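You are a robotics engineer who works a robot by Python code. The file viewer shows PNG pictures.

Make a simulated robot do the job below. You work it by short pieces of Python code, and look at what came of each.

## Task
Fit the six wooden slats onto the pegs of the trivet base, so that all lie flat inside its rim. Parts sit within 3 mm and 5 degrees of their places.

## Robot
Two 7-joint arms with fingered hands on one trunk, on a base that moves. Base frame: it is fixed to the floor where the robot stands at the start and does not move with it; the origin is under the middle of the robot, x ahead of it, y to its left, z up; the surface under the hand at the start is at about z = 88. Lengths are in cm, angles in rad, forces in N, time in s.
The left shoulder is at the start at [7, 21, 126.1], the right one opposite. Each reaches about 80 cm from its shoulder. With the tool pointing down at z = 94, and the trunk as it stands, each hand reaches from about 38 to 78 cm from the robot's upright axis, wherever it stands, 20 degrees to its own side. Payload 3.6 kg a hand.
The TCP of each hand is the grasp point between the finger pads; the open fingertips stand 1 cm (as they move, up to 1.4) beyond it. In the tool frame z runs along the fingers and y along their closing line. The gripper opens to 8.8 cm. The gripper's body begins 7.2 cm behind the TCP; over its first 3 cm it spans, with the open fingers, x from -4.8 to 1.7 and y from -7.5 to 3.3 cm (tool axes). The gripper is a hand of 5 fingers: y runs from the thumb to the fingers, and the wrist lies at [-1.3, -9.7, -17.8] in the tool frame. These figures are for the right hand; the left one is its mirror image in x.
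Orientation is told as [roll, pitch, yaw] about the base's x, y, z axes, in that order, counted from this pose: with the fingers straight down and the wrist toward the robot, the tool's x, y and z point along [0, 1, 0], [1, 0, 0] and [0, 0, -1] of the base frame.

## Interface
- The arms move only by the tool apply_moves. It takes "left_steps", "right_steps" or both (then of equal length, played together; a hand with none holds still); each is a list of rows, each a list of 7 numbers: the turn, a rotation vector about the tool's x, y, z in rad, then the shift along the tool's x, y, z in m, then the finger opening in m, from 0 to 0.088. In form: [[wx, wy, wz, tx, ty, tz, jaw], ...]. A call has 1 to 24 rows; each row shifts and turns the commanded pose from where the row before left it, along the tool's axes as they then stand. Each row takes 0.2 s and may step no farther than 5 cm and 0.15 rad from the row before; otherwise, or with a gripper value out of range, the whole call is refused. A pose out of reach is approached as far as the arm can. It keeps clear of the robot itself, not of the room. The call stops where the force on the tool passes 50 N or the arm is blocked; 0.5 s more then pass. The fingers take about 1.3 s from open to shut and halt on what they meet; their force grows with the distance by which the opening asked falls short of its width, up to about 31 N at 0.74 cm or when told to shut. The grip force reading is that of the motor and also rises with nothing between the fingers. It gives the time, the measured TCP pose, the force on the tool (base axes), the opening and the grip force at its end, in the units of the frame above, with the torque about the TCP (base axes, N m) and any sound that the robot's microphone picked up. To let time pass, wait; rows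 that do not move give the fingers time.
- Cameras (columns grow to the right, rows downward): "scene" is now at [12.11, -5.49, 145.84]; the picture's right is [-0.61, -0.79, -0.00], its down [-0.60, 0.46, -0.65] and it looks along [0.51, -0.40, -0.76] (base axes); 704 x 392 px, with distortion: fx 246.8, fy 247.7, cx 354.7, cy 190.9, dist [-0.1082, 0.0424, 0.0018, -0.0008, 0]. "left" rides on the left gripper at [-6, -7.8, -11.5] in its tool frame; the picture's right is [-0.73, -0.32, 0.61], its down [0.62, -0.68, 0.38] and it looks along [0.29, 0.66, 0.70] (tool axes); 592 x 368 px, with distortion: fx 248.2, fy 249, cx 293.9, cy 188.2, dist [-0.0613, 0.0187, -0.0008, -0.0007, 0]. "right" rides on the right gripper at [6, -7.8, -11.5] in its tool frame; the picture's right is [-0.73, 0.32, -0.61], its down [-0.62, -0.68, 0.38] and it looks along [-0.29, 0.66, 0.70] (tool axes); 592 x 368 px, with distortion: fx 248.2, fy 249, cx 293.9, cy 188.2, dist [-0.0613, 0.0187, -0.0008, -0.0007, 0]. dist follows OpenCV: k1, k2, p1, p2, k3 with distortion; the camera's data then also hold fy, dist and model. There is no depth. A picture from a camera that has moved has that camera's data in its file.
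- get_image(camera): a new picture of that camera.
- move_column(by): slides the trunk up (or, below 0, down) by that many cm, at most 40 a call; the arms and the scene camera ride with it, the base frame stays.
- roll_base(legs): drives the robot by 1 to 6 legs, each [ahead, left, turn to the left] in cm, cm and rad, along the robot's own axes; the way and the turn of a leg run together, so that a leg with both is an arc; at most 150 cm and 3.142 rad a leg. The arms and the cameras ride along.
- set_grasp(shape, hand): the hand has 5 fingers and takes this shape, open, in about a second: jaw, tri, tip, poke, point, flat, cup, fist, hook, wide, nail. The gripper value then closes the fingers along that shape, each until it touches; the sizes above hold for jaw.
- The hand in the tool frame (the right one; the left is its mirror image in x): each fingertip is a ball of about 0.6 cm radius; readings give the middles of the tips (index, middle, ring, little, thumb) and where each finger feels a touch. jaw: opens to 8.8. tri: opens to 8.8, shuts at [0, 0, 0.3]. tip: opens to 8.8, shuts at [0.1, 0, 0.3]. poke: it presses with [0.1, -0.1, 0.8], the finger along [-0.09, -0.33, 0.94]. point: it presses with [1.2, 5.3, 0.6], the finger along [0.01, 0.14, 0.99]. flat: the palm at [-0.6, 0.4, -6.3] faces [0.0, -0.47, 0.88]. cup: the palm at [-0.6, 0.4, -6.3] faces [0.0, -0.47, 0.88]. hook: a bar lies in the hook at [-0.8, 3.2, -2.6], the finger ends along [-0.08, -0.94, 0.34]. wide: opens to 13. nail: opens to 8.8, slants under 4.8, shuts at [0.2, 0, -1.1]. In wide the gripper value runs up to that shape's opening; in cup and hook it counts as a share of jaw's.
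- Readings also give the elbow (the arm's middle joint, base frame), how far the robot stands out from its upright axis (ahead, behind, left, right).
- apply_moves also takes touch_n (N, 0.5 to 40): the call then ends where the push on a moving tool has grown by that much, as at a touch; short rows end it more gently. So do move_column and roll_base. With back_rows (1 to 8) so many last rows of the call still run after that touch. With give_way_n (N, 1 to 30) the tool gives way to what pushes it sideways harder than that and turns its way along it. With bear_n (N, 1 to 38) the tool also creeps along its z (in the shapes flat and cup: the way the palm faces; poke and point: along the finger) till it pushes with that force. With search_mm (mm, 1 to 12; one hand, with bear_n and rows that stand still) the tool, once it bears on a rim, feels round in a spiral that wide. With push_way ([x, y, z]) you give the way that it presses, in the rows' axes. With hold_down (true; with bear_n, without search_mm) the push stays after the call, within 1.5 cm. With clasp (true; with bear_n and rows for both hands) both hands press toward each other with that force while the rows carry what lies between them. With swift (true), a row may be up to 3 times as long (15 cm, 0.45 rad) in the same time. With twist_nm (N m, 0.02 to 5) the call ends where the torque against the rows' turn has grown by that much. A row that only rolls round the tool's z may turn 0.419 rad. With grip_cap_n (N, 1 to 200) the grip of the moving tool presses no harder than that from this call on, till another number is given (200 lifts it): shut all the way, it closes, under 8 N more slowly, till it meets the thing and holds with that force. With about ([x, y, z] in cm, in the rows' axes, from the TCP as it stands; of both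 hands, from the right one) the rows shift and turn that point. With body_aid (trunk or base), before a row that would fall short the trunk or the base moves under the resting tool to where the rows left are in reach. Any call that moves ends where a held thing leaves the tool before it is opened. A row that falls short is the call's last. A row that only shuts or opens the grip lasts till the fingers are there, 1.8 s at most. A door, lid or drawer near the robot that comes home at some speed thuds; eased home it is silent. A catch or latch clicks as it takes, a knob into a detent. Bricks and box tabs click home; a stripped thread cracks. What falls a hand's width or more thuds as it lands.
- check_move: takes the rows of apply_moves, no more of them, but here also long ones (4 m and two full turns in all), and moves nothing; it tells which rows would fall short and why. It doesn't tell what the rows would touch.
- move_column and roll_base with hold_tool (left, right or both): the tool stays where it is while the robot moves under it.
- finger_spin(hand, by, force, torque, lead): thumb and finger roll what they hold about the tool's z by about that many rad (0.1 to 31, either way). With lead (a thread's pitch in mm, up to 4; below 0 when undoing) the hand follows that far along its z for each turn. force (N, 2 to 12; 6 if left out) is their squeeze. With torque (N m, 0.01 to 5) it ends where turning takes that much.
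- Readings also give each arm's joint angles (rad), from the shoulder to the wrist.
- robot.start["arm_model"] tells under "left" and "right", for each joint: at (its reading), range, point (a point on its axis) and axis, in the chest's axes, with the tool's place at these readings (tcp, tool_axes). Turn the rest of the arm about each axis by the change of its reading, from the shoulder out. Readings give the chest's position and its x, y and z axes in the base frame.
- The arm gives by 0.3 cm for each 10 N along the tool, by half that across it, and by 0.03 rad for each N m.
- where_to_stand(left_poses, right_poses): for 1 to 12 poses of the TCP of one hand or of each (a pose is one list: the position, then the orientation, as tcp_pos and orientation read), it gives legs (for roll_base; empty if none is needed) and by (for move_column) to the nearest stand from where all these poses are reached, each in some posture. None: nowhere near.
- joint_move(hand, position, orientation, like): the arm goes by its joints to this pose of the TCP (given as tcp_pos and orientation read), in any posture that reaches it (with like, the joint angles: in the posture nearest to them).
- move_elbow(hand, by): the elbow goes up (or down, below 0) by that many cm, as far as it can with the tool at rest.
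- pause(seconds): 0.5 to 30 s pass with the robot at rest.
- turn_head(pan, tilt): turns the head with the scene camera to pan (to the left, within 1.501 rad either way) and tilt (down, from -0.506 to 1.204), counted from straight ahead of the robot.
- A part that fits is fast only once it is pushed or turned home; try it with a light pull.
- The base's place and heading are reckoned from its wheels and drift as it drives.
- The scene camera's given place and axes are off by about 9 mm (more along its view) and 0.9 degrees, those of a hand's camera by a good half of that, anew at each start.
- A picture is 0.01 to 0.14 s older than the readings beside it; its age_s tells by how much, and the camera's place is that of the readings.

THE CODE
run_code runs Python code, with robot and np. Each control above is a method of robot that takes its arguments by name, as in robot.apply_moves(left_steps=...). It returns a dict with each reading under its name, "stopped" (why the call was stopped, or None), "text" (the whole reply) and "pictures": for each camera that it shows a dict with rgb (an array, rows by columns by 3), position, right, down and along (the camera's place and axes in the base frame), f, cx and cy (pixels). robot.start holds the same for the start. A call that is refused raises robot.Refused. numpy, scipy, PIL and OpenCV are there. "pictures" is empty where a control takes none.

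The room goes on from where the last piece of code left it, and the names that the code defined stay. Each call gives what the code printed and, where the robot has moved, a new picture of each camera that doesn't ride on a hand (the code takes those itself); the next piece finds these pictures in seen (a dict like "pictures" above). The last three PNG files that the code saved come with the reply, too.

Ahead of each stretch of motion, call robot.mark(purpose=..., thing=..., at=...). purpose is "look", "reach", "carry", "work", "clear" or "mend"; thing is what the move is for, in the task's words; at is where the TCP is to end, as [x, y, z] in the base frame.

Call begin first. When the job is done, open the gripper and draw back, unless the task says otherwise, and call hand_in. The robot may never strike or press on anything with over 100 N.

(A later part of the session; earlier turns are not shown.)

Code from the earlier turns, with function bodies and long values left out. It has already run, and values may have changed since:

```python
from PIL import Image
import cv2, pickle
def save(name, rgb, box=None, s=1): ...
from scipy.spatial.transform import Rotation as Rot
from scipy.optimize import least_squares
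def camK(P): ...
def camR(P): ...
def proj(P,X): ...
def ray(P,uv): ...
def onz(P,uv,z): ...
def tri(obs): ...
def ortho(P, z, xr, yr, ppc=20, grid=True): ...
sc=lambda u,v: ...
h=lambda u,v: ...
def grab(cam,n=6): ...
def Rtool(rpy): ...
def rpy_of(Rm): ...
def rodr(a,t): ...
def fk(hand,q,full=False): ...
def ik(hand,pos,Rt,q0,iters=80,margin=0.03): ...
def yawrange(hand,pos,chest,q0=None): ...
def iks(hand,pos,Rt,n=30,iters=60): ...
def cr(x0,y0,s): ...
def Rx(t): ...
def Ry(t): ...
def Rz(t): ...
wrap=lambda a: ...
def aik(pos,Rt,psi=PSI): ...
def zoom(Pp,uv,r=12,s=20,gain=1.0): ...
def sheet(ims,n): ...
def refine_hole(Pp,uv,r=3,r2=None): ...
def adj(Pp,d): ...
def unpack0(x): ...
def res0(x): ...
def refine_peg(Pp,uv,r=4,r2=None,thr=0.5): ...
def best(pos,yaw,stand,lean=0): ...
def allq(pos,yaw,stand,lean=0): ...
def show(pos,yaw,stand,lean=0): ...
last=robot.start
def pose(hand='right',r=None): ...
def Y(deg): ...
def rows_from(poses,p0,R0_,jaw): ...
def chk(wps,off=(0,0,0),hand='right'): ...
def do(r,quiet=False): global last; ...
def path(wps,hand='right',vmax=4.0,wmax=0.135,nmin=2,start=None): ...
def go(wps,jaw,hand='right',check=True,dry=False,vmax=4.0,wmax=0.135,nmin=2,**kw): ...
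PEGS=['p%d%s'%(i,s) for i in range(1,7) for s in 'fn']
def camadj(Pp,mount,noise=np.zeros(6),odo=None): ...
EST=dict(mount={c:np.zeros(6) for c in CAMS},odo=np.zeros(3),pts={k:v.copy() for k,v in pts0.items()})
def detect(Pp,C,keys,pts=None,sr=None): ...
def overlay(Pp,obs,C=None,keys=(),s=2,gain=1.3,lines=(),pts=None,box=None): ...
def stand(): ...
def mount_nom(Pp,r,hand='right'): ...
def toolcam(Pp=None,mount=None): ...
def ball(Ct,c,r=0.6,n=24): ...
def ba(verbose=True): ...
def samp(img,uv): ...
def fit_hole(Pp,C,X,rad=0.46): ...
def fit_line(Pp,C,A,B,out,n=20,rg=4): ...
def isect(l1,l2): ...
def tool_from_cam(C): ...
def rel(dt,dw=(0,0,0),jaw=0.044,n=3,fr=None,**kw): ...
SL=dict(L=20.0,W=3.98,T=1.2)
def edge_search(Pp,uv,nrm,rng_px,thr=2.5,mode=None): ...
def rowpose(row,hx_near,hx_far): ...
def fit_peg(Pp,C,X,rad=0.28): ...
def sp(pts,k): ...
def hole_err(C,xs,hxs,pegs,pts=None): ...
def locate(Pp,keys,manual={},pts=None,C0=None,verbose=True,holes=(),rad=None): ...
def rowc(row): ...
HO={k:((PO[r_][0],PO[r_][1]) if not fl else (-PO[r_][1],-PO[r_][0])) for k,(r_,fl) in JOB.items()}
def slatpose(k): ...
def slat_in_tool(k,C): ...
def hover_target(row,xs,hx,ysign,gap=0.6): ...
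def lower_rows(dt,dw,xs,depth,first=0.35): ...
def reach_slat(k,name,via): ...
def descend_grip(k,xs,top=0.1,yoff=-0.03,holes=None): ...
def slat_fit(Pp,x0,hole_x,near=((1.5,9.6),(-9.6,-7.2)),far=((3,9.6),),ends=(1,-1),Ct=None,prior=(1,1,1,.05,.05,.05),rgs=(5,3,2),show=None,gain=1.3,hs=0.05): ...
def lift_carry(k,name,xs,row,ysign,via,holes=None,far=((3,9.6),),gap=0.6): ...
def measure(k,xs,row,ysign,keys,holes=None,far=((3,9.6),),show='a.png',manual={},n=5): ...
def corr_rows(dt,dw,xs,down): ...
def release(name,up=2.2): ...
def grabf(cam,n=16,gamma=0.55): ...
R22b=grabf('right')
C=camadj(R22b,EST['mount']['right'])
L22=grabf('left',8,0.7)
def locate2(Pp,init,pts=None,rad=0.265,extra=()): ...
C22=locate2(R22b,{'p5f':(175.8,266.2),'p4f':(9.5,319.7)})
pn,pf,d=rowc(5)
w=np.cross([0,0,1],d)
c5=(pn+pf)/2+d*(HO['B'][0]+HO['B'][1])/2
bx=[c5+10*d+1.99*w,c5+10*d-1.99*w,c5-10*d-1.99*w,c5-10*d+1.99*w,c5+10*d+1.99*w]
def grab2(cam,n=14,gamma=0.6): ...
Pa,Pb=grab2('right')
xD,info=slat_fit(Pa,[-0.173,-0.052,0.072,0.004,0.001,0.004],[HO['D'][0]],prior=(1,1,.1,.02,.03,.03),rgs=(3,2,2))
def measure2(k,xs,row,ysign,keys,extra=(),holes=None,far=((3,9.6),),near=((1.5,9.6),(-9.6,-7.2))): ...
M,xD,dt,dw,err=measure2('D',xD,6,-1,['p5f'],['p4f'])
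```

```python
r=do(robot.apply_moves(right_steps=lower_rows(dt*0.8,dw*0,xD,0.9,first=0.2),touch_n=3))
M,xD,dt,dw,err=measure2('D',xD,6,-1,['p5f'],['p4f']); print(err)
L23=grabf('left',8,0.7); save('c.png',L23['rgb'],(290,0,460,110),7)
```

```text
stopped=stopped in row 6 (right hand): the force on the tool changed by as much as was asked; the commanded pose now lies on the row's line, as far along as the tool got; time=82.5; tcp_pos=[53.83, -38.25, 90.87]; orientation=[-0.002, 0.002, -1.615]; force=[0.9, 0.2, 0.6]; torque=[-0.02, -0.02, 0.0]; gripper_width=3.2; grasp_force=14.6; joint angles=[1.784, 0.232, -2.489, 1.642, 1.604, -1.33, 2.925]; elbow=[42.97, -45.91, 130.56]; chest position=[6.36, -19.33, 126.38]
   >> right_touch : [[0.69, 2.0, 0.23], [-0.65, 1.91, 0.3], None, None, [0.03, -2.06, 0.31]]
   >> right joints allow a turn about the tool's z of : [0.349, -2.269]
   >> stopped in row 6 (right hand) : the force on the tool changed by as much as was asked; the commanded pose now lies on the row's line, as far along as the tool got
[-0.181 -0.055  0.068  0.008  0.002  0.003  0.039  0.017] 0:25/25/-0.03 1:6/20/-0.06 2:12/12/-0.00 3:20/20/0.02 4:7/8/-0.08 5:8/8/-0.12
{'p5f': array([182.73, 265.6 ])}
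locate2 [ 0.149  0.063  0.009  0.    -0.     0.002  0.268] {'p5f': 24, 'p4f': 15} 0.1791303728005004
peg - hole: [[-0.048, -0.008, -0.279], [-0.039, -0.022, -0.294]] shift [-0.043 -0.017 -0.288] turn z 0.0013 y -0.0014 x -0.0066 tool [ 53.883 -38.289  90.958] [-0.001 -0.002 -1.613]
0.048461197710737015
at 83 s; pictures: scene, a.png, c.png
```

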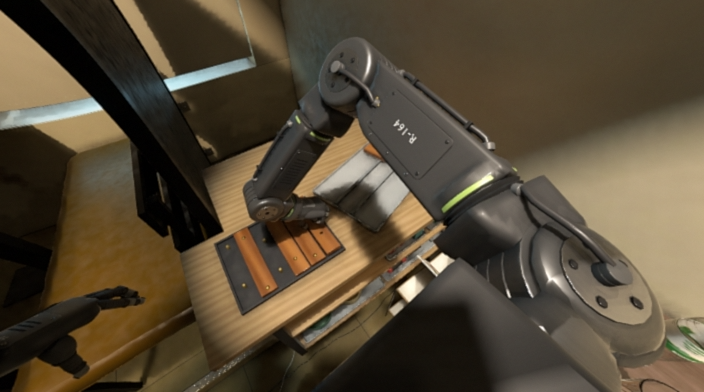

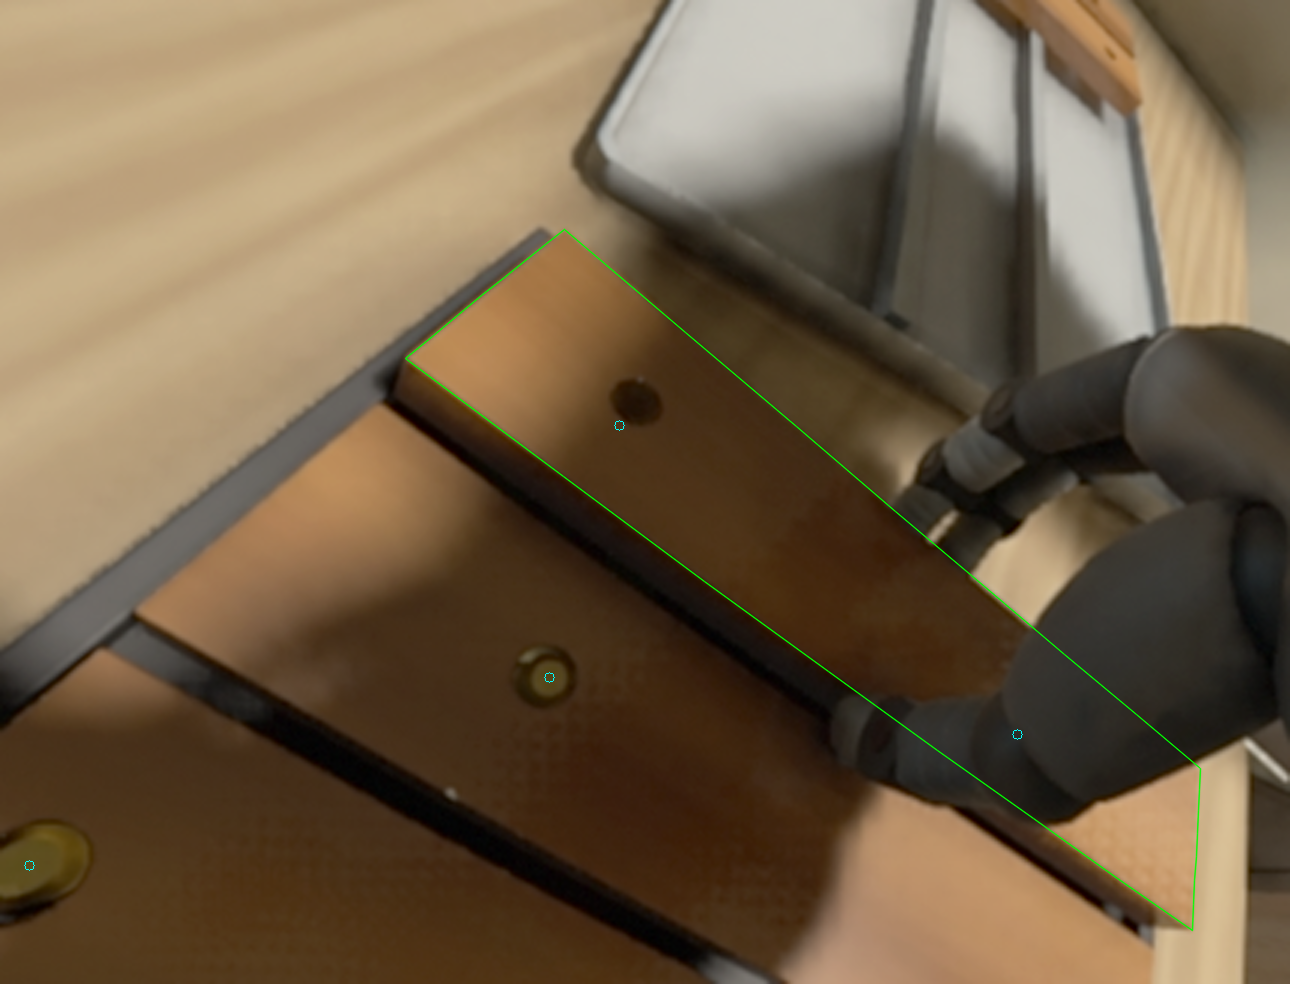

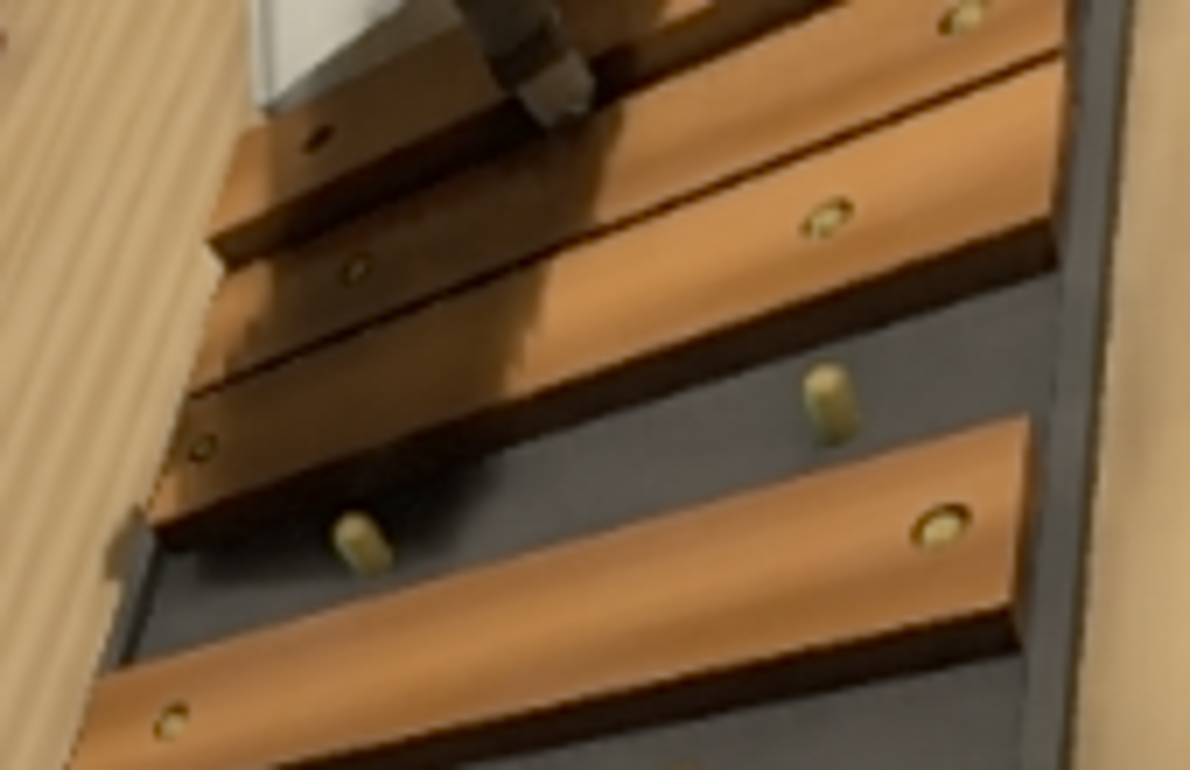

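```python
release('fourth wooden slat',2.2)
Pa,Pb=grab2('right')
Image.fromarray(overlay(Pb,{},camadj(Pb,EST['mount']['right']),PEGS,2,1.1)).save('a.png')
L23=grabf('left',8,0.7); save('c.png',L23['rgb'],(290,0,460,110),7)
```

```text
stopped=None; time=84.6; tcp_pos=[53.67, -38.27, 93.1]; orientation=[-0.002, 0.002, -1.615]; force=[-0.7, -0.1, 0.2]; torque=[-0.01, 0.01, -0.03]; gripper_width=4.25; grasp_force=0.1; joint angles=[1.836, 0.251, -2.47, 1.686, 1.623, -1.361, 2.918]; elbow=[42.65, -46.15, 132.38]; chest position=[6.32, -19.33, 126.39]
   >> right joints allow a turn about the tool's z of : [0.349, -2.269]
at 85 s; pictures: scene, a.png, c.png
```

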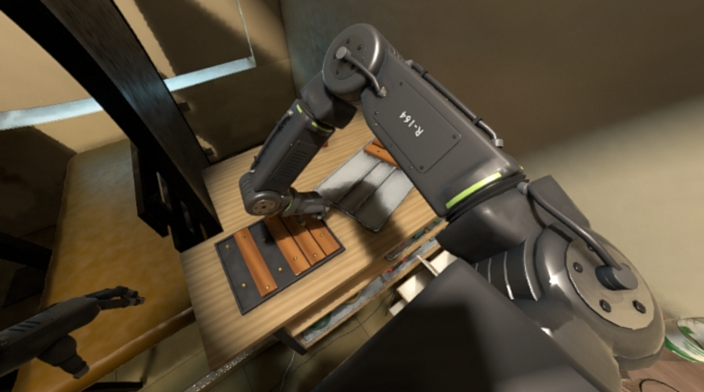

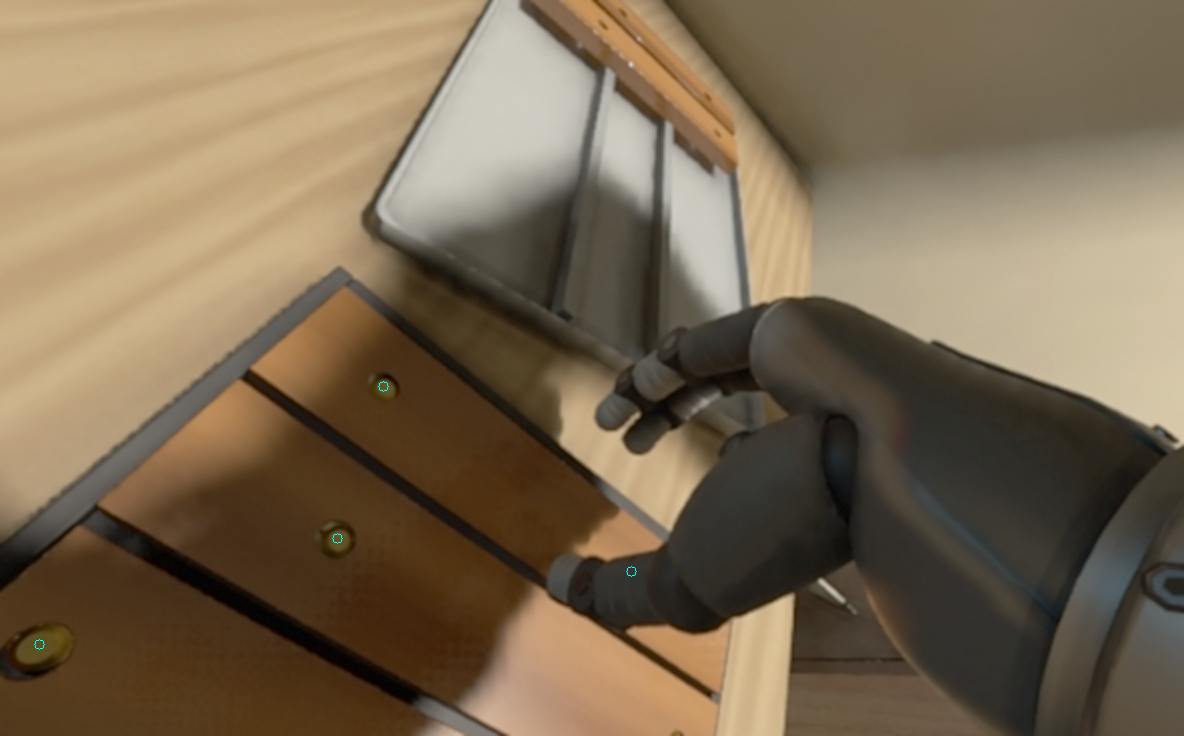

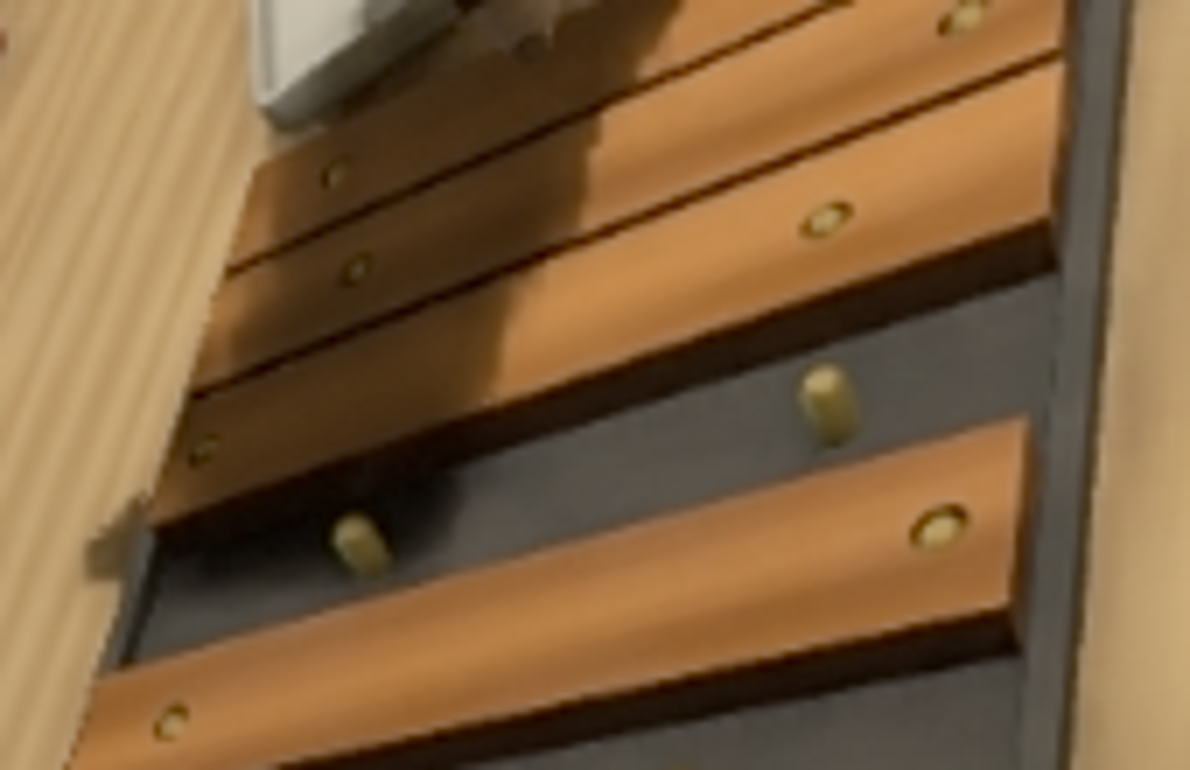

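```python
R24,x0=reach_slat('F','fifth wooden slat',[(55,-46,95,-88),(59.5,-70,95.3,-79)])
Pa,Pb=grab2('right')
xF,info=slat_fit(Pa,x0,[HO['F'][0]],near=((2,9.6),(-9.6,-6.5)),prior=(1,1,.15,.004,.004,.03),rgs=(5,3,2),show='a.png',gain=1.8,hs=0.02); print(xF,info)
C=camadj(Pa,EST['mount']['right'])
xe0=slat_in_tool('E',C); print('E model',xe0)
xE,info=slat_fit(Pa,xe0+[0,0.4,0,0,0,-0.02],[HO['E'][0]],near=((0,9.6),),far=((0,9.6),),ends=(1,),prior=(1,1,.1,.004,.004,.03),rgs=(8,4,2),show='b.png',gain=1.8,hs=0.02); print(xE,info)
print('gap',xF[1]-xE[1]-3.98)
```

```text
stopped=None; time=87.5; tcp_pos=[60.18, -77.49, 93.74]; orientation=[0.001, -0.004, -1.358]; force=[-0.2, 0.1, 0.5]; torque=[-0.03, 0.0, 0.02]; gripper_width=4.25; grasp_force=0.1; joint angles=[1.613, 1.028, -2.192, 1.121, 1.122, -1.047, 1.747]; elbow=[30.7, -65.39, 124.95]; chest position=[6.23, -19.27, 126.0]
   >> right joints allow a turn about the tool's z of : [0.698, -0.873]
model [ 0.489 -0.099  2.876  0.006 -0.002 -0.001]
[ 0.337 -0.145  2.834  0.006 -0.001  0.006 -0.007  0.002] 0:5/24/-0.08 1:11/20/0.13 2:8/12/-0.05 3:6/20/0.17 4:4/8/0.02 5:3/10/-0.72
E model [ 0.345 -5.458  2.844  0.006 -0.002 -0.022]
[ 0.29  -4.892  2.832  0.008 -0.001 -0.038 -0.031  0.03 ] 0:27/30/0.04 1:30/30/0.08 2:7/12/-0.13 3:20/20/0.09
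gap 0.7666686190292302
at 87 s; pictures: scene, a.png, b.png
```

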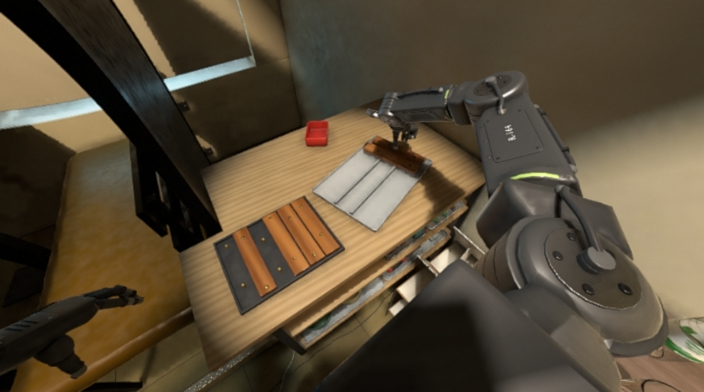

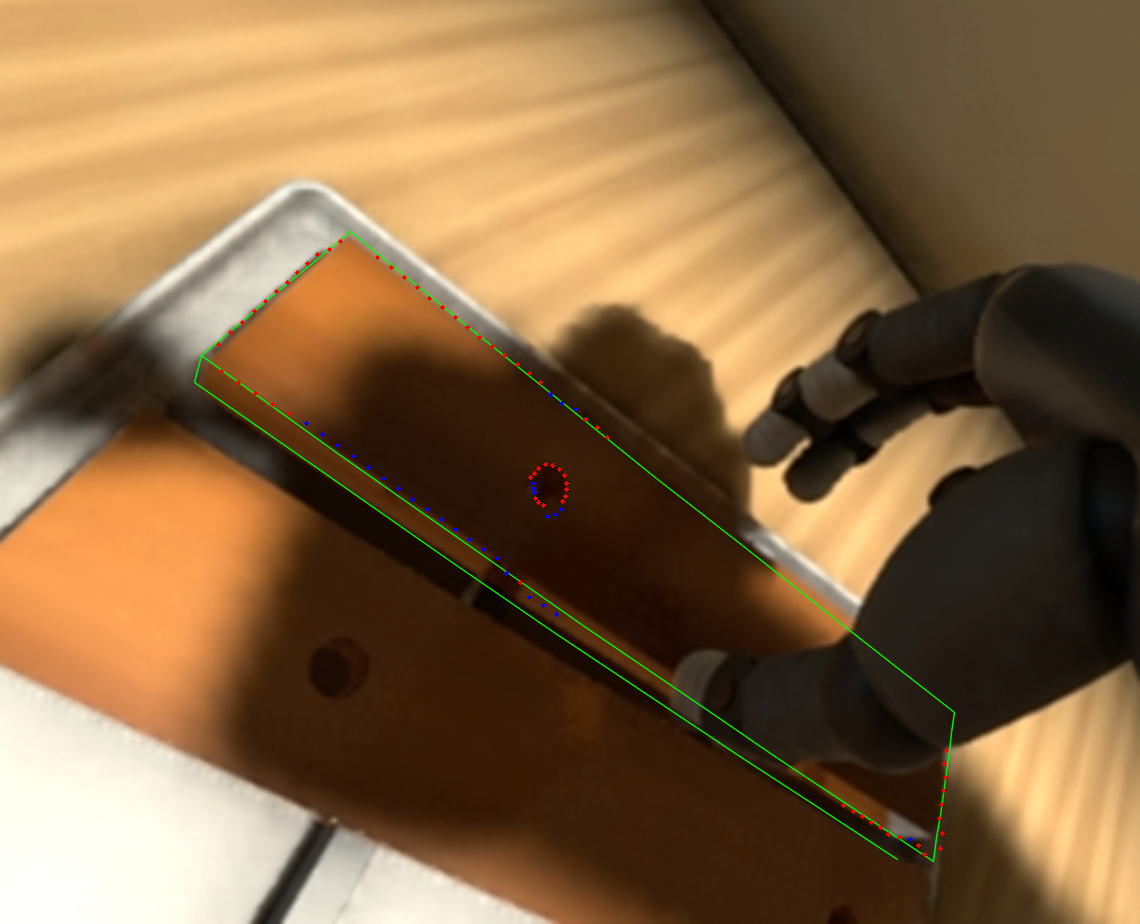

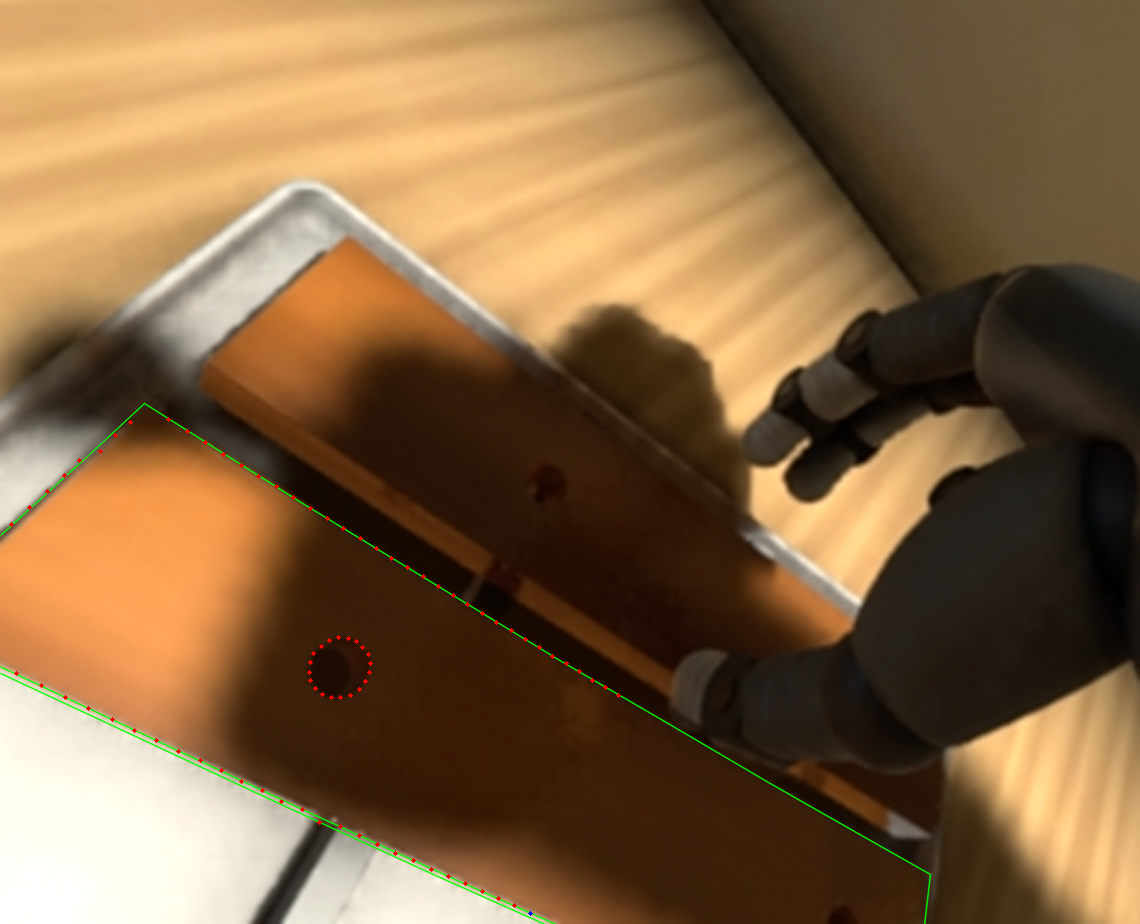

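```python
def slat_fit(Pp,x0,hole_x,near=((1.5,9.6),(-9.6,-7.2)),far=((3,9.6),),ends=(1,-1),Ct=None,prior=(1,1,1,.05,.05,.05),rgs=(5,3,2),show=None,gain=1.3,hs=0.05,anym=(4,),thr=1.5):
    Ct=Ct or toolcam(); W=SL['W']; x=np.array(x0[:6],float); xp=x.copy()
    M=[];Tn=[];Ou=[];Id=[]
    for j,(rs_,sg) in enumerate(((near,-1),(far,1))):
        for a_,b_ in rs_:
            for u in np.arange(a_,b_,0.33): M.append([u,sg*W/2,0]);Tn.append([1,0,0]);Ou.append([0,sg,0]);Id.append(j if (u>-2 or j==1) else 5)
    for sg in ends:
        for v in np.linspace(-W/2+.35,W/2-.35 if sg>0 else 0.9,12 if sg>0 else 8): M.append([10*sg,v,0]);Tn.append([0,1,0]);Ou.append([sg,0,0]);Id.append(2 if sg>0 else 4)
    for hx in np.atleast_1d(hole_x):
        for t in np.linspace(0,2*np.pi,20,endpoint=False): M.append([hx+.445*np.cos(t),.445*np.sin(t),0]);Tn.append([-np.sin(t),np.cos(t),0]);Ou.append([-np.cos(t),-np.sin(t),0]);Id.append(3)
    M,Tn,Ou,Id=map(np.array,(M,Tn,Ou,Id))
    x=np.r_[x,0.,0.]
    def W3(x,A): return (A+(Id==3)[:,None]*(np.array([x[6],0,0])-x[7]*Ou))@Rot.from_rotvec(x[3:6]).as_matrix().T+x[:3]
    for rg in rgs:
        uv=proj(Ct,W3(x,M)); tg=proj(Ct,W3(x,M+.01*Tn))-uv; n=np.c_[tg[:,1],-tg[:,0]]; n/=np.linalg.norm(n,axis=1,keepdims=True)
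        n*=np.sign(np.sum(n*(proj(Ct,W3(x,M+.03*Ou))-uv),1))[:,None]
        e,ok=edge_search(Pp,uv,n,rg,thr); e2,ok2=edge_search(Pp,uv,n,rg,thr,'any'); m=np.isin(Id,anym); e[m]=e2[m]; ok[m]=ok2[m]
        def rs(x): return np.r_[(np.sum((proj(Ct,W3(x,M))-e)*n,1)/0.25)[ok]*0.5,(x[:6]-xp)/np.array(prior),x[6]/hs,x[7]/0.03]
        def loss(z):
            rho=np.array([np.log1p(z),1/(1+z),-1/(1+z)**2]); rho[:,-8:]=[z[-8:],np.ones(8),np.zeros(8)]; return rho
        s=least_squares(rs,x,loss=loss); x=s.x
    rr=np.sum((proj(Ct,W3(x,M))-e)*n,1)
    info=' '.join('%d:%d/%d/%.2f'%(i,(ok&(Id==i)&(np.abs(rr)<.6)).sum(),(Id==i).sum(),np.median(rr[ok&(Id==i)])) for i in range(6) if (ok&(Id==i)).any())
    if show:
        Rm=Rot.from_rotvec(x[3:6]).as_matrix(); box=np.array([[10,-W/2,0],[10,W/2,0],[-10,W/2,0],[-10,-W/2,0],[10,-W/2,0]])@Rm.T+x[:3]
        bot=np.array([[10,-W/2,0],[10,-W/2,SL['T']],[-10,-W/2,SL['T']]])@Rm.T+x[:3]
        im=overlay(Pp,{},Ct,(),3,gain,[box,bot],box=(50,60,430,368))
        for q,o_ in zip(e,ok): cv2.circle(im,(int((q[0]-50+.5)*3),int((q[1]-60+.5)*3)),2,(255,0,0) if o_ else (0,0,255),-1)
        Image.fromarray(im).save(show)
    return x,info
xF,info=slat_fit(Pa,[0.33,0.1,2.85,0.006,-0.001,-0.02],[HO['F'][0]],near=((-1.5,9.6),(-9.6,-6.5)),far=((6,9.6),(-4,-1)),prior=(1,1,.1,.004,.004,.03),rgs=(3,2,2),show='a.png',gain=2.2,hs=0.02,anym=(0,4,5),thr=0.8); print(xF,info)
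for xx in (-2,0,2): print('gap at',xx,(xF[1]+xF[5]*(xx-xF[0]))-(xE[1]+xE[5]*(xx-xE[0]))-3.96)
print(last['right_fingertips'])
save('b.png',Pb['rgb'],(80,120,400,368),4)
```

```text
[ 0.36   0.1    2.877  0.011 -0.002 -0.022 -0.024 -0.01 ] 0:30/34/0.05 1:17/21/0.25 2:11/12/-0.13 3:14/20/-0.05 4:5/8/-0.14 5:10/10/0.09
gap at -2 0.9963987401529986
gap at 0 1.0286362452249298
gap at 2 1.060873750296861
[[0.7, 2.68, 0.38], [-0.75, 2.69, 0.42], [-2.08, -0.62, -4.59], [-3.17, -0.69, -5.16], [0.02, -2.82, 0.33]]
at 87 s; pictures: a.png, b.png
```

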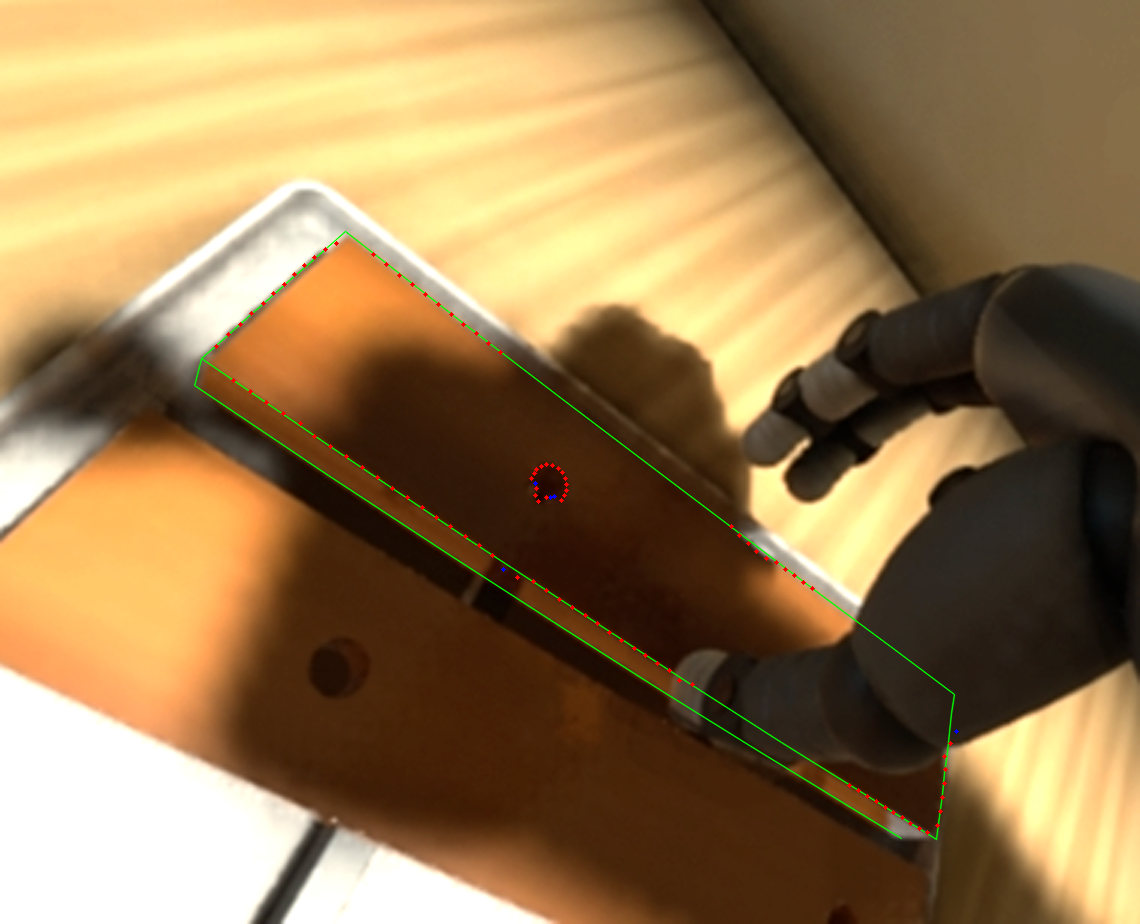

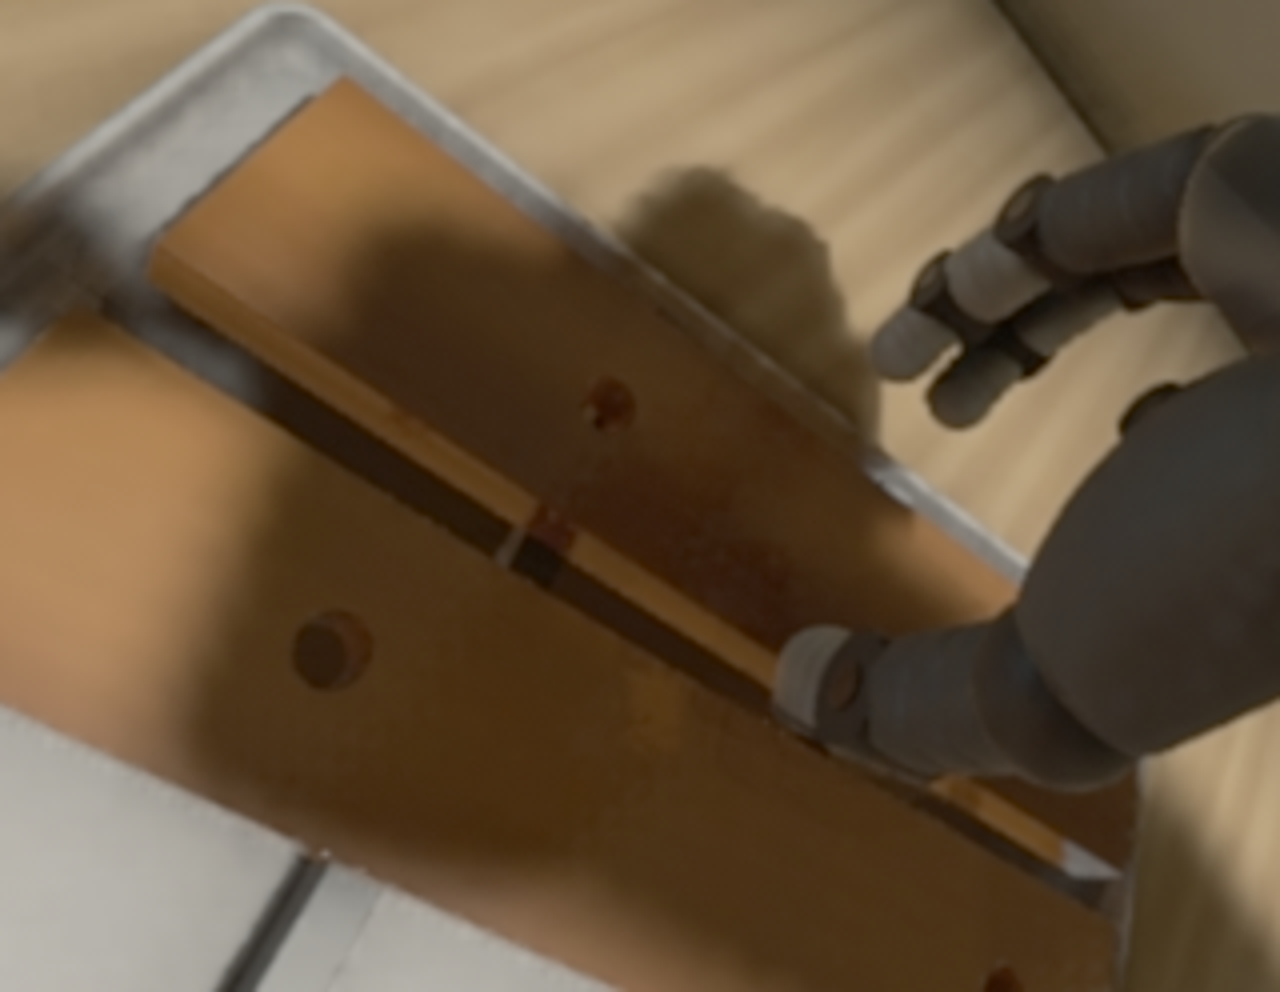

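```python
rows=rel((xF[0]-0.02,0.42,1.3),(0,0,xF[5]),jaw=0.043,n=2)+rel((0,0,0.85),jaw=0.043,fr=[1,0.6])+rel((0,-0.36,0.14),jaw=0.0465,n=3)+rel((0,0.04,xF[2]-0.1-2.29),jaw=0.0465,n=3)
r=do(robot.apply_moves(right_steps=rows,touch_n=4)); print(r['right_fingertips'])
Pa,Pb=grab2('right')
FK=dict(near=((1.5,9.6),(-9.6,-7.2)),far=((5,9.6),),anym=(0,4,5),thr=0.8,hs=0.02)
x1,info=slat_fit(Pa,[0,0,0.1,0.006,0,0],[HO['F'][0]],prior=(1,1,.15,.004,.004,.03),rgs=(5,3,2),show='a.png',gain=2.2,**FK); print(x1,info)
```

```text
stopped=None; time=90.6; tcp_pos=[60.58, -77.21, 91.1]; orientation=[0.001, -0.003, -1.336]; force=[-0.1, -0.2, 0.7]; torque=[-0.02, -0.01, -0.02]; gripper_width=4.54; grasp_force=0.1; joint angles=[1.531, 0.984, -2.178, 1.052, 1.124, -0.984, 1.754]; elbow=[31.72, -64.45, 123.66]; chest position=[6.23, -19.28, 126.0]
   >> right joints allow a turn about the tool's z of : [0.524, -0.873]
[[0.62, 2.85, 0.41], [-0.69, 2.92, 0.39], [-2.08, -0.62, -4.59], [-3.17, -0.69, -5.16], [0.06, -2.98, 0.31]]
[-0.133  0.301  0.233 -0.     0.006 -0.005  0.016 -0.007] 0:23/25/-0.09 1:2/14/-0.85 2:9/12/0.10 3:13/20/-0.06 4:8/8/0.06 5:8/8/-0.04
at 91 s; pictures: scene, a.png
```

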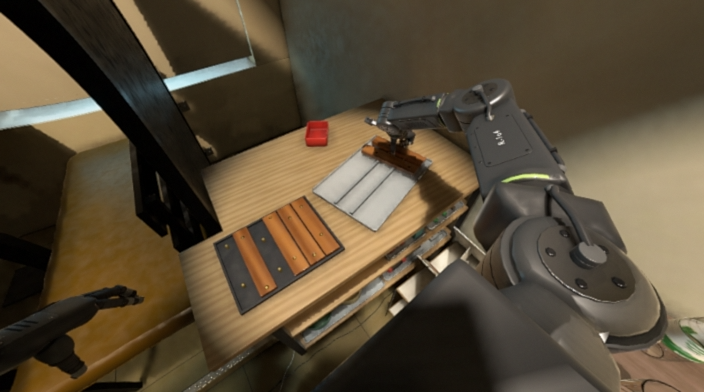

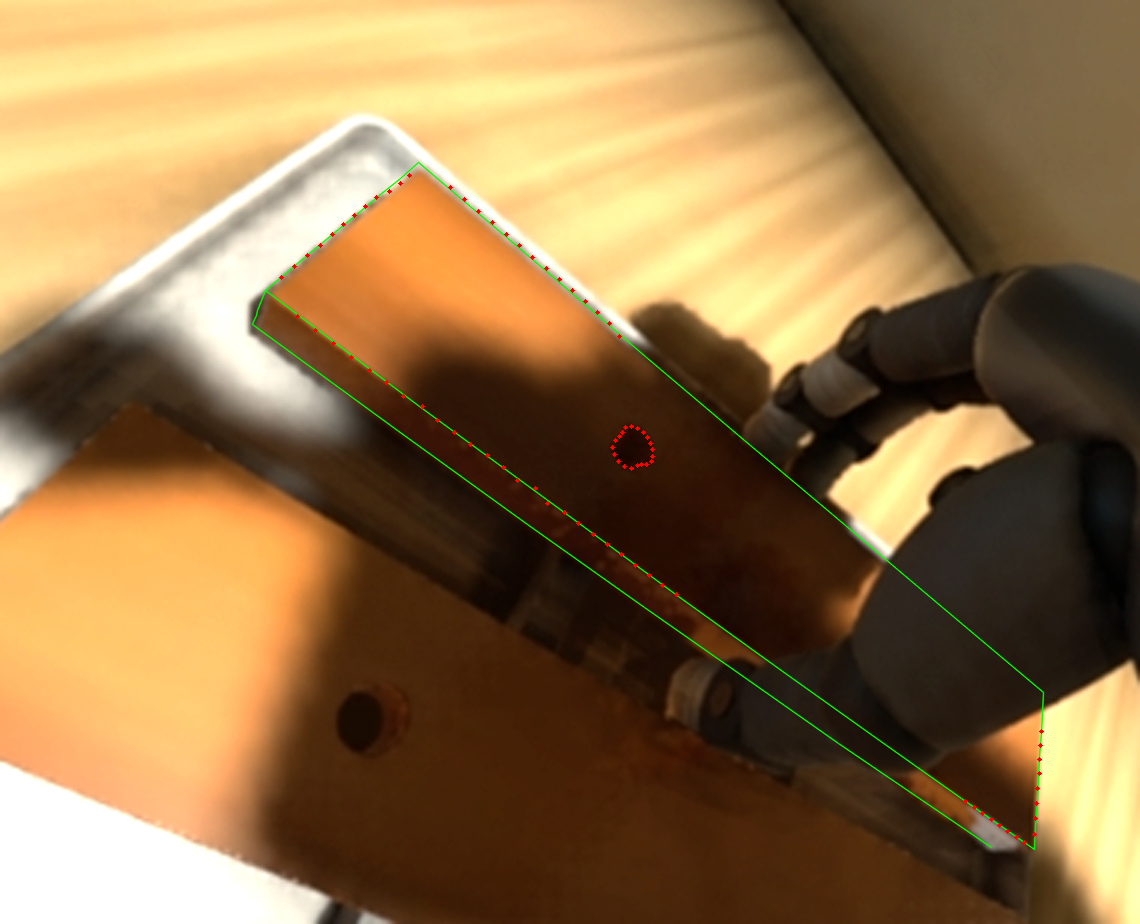

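```python
r=do(robot.apply_moves(right_steps=rel((-0.1,0.15,0.16),jaw=0.0465,n=1)+[[0,0,0,0,0,0,0.0]],grip_cap_n=15)); print(r['right_fingertips'])
Pa,Pb=grab2('right')
xF,info=slat_fit(Pa,[-0.03,-0.03,0.08,0.003,0.003,0.005],[HO['F'][0]],prior=(1,1,.15,.01,.01,.03),rgs=(5,3,2),show='a.png',gain=2.2,**FK); print(xF,info)
```

```text
stopped=None; time=92.1; tcp_pos=[60.51, -77.5, 90.7]; orientation=[-0.001, -0.003, -1.338]; force=[-0.4, -0.5, 0.1]; torque=[-0.02, -0.01, 0.01]; gripper_width=3.21; grasp_force=14.7; joint angles=[1.524, 0.984, -2.176, 1.044, 1.126, -0.976, 1.749]; elbow=[31.58, -64.88, 123.72]; chest position=[6.23, -19.28, 126.0]
   >> right_touch : [[0.71, 1.86, 0.31], [-0.73, 1.89, 0.28], None, None, [0.0, -2.03, 0.17]]
   >> right joints allow a turn about the tool's z of : [0.524, -0.873]
[[0.67, 2.15, 0.33], [-0.72, 2.19, 0.32], [-2.03, -0.6, -4.91], [-2.89, -0.69, -5.46], [-0.03, -2.52, 0.15]]
[-0.071 -0.071  0.07  -0.02   0.005  0.018  0.028 -0.026] 0:22/25/-0.20 1:8/14/-0.41 2:12/12/0.03 3:10/20/-0.07 4:8/8/0.08 5:8/8/-0.02
at 92 s; pictures: scene, a.png
```

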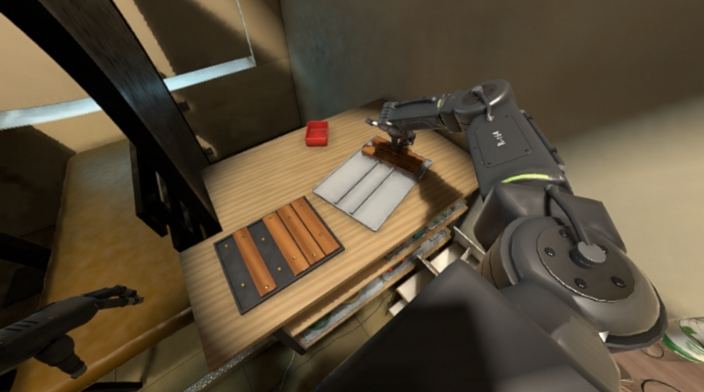

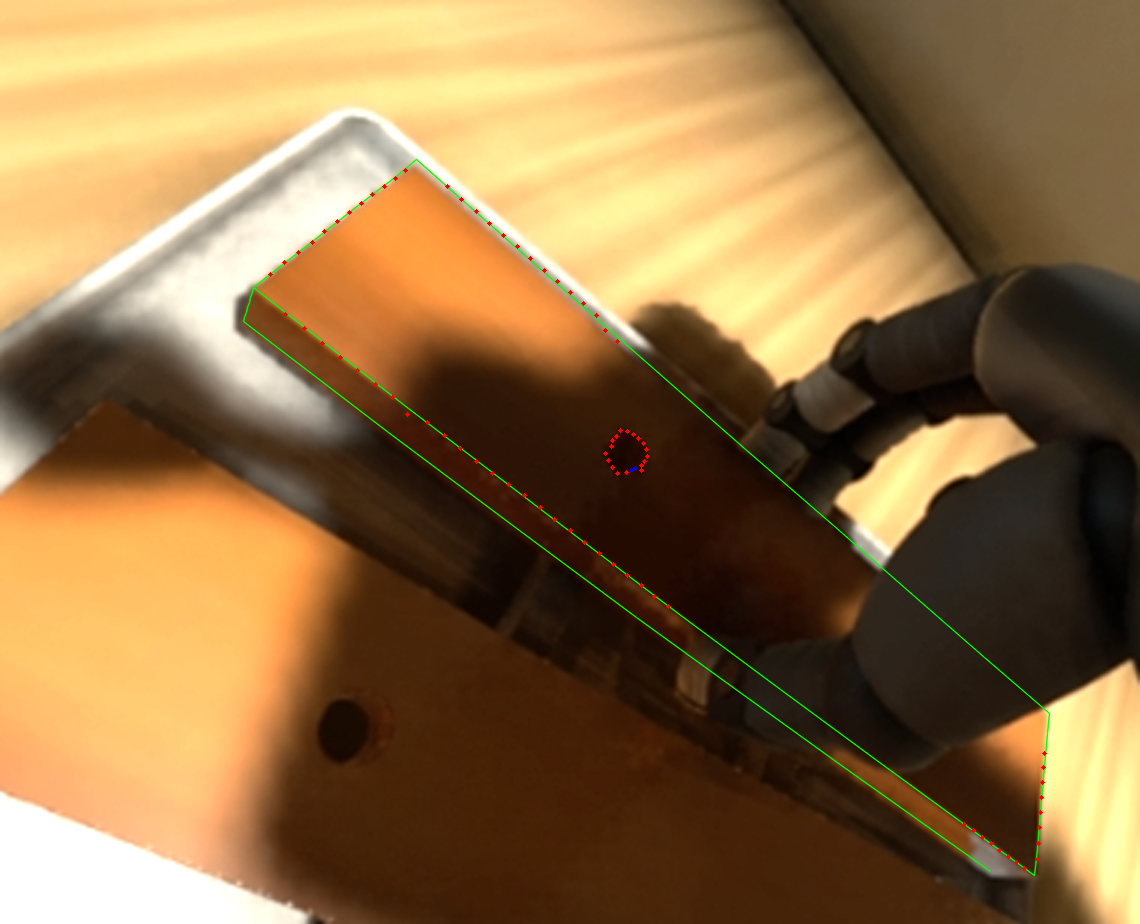

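```python
xn=np.array([-0.07,-0.08,0.07,0,0.004,0.012,0.02,0]); tg=hover_target(3,xn,HO['F'],-1,0.7); print(tg)
robot.mark(purpose='carry',thing='fifth wooden slat onto the pegs of row 3',at=[float(tg[0]),float(tg[1]),90.9])
r=do(robot.apply_moves(right_steps=rel((0,0,-2.2),jaw=0.0,fr=[0.6,1,0.8])))
Pa,Pb=grab2('right',8)
x2,info=slat_fit(Pa,xn,[HO['F'][0]],prior=(1,1,.15,.01,.01,.03),rgs=(4,3,2),show='b.png',gain=2.2,**FK); print(x2,info)
tc=r.get('right_touch')
if not r['stopped'] and x2[2]<0.25 and abs(x2[4])<0.05 and tc and all(tc[i] is not None for i in (0,1,4)):
    r=go([(59.5,-70,94.5,-78),(55,-40,94.3,-88),(tg[0],tg[1]-0.6,93.4,tg[3]+1,tg[4],tg[5]),tg],0.0)
    M,xF,dt,dw,err=measure2('F',xn,3,-1,['p2f','p4f','p5f'],[],far=()); print(err)
    L25=grabf('left',8,0.7); save('c.png',L25['rgb'],(290,0,460,110),7)
```

```text
(np.float64(54.37986296391548), np.float64(-25.17661354277406), np.float64(91.94792858063627), np.float64(-92.11871657973998), np.float64(-0.22917761772787845), np.float64(0.0013750803738933897))
stopped=None; time=93.2; tcp_pos=[60.65, -77.47, 93.12]; orientation=[0.002, -0.003, -1.338]; force=[-0.4, -0.1, 0.1]; torque=[-0.01, 0.01, -0.03]; gripper_width=3.19; grasp_force=15.1; joint angles=[1.576, 1.016, -2.162, 1.091, 1.115, -1.026, 1.726]; elbow=[31.2, -65.05, 124.41]; chest position=[6.23, -19.29, 125.99]
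   >> right_touch : [[0.78, 1.9, 0.38], [-0.71, 1.93, 0.29], None, None, [-0.01, -2.09, 0.31]]
   >> right joints allow a turn about the tool's z of : [0.698, -0.873]
[ 0.009 -0.117  0.1    0.017 -0.015  0.014 -0.01   0.009] 0:24/25/0.05 1:13/14/0.17 2:7/12/-0.06 3:17/20/0.03 4:8/8/-0.02 5:8/8/-0.08
stopped=None; time=97.4; tcp_pos=[54.37, -25.3, 91.87]; orientation=[-0.001, -0.003, -1.607]; force=[0.1, 0.4, -0.4]; torque=[0.01, 0.04, 0.0]; gripper_width=3.1; grasp_force=15.0; joint angles=[1.747, -0.115, -2.416, 1.368, 1.841, -1.421, 2.909]; elbow=[43.29, -35.17, 129.17]; chest position=[6.34, -19.11, 126.28]
   >> right_touch : [[0.64, 1.96, 0.3], [-0.6, 1.85, 0.35], None, None, [0.0, -2.09, 0.18]]
   >> right joints allow a turn about the tool's z of : [0.349, -2.618]
[-0.015 -0.093  0.141  0.007  0.011 -0.002  0.037  0.013] 0:24/25/0.00 2:11/12/-0.00 3:20/20/0.00 4:8/8/-0.08 5:7/8/0.09
{'p2f': array([142.876, 248.986]), 'p4f': array([214.684, 129.385]), 'p5f': array([274.885, 130.461])}
locate2 [ 0.123 -0.077  0.048 -0.001 -0.001  0.001  0.266] {'p2f': 24, 'p4f': 24, 'p5f': 24} 0.19229085215807384
peg - hole: [[-0.177, -0.014, 0.73], [-0.173, -0.155, 0.626]] shift [-0.175 -0.065  0.693] turn z 0.0141 y -0.0105 x -0.0016 tool [ 54.467 -25.259  92.012] [-0.001 -0.005 -1.608]
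0.23388584940378818
at 97 s; pictures: scene, b.png, a.png, c.png
```

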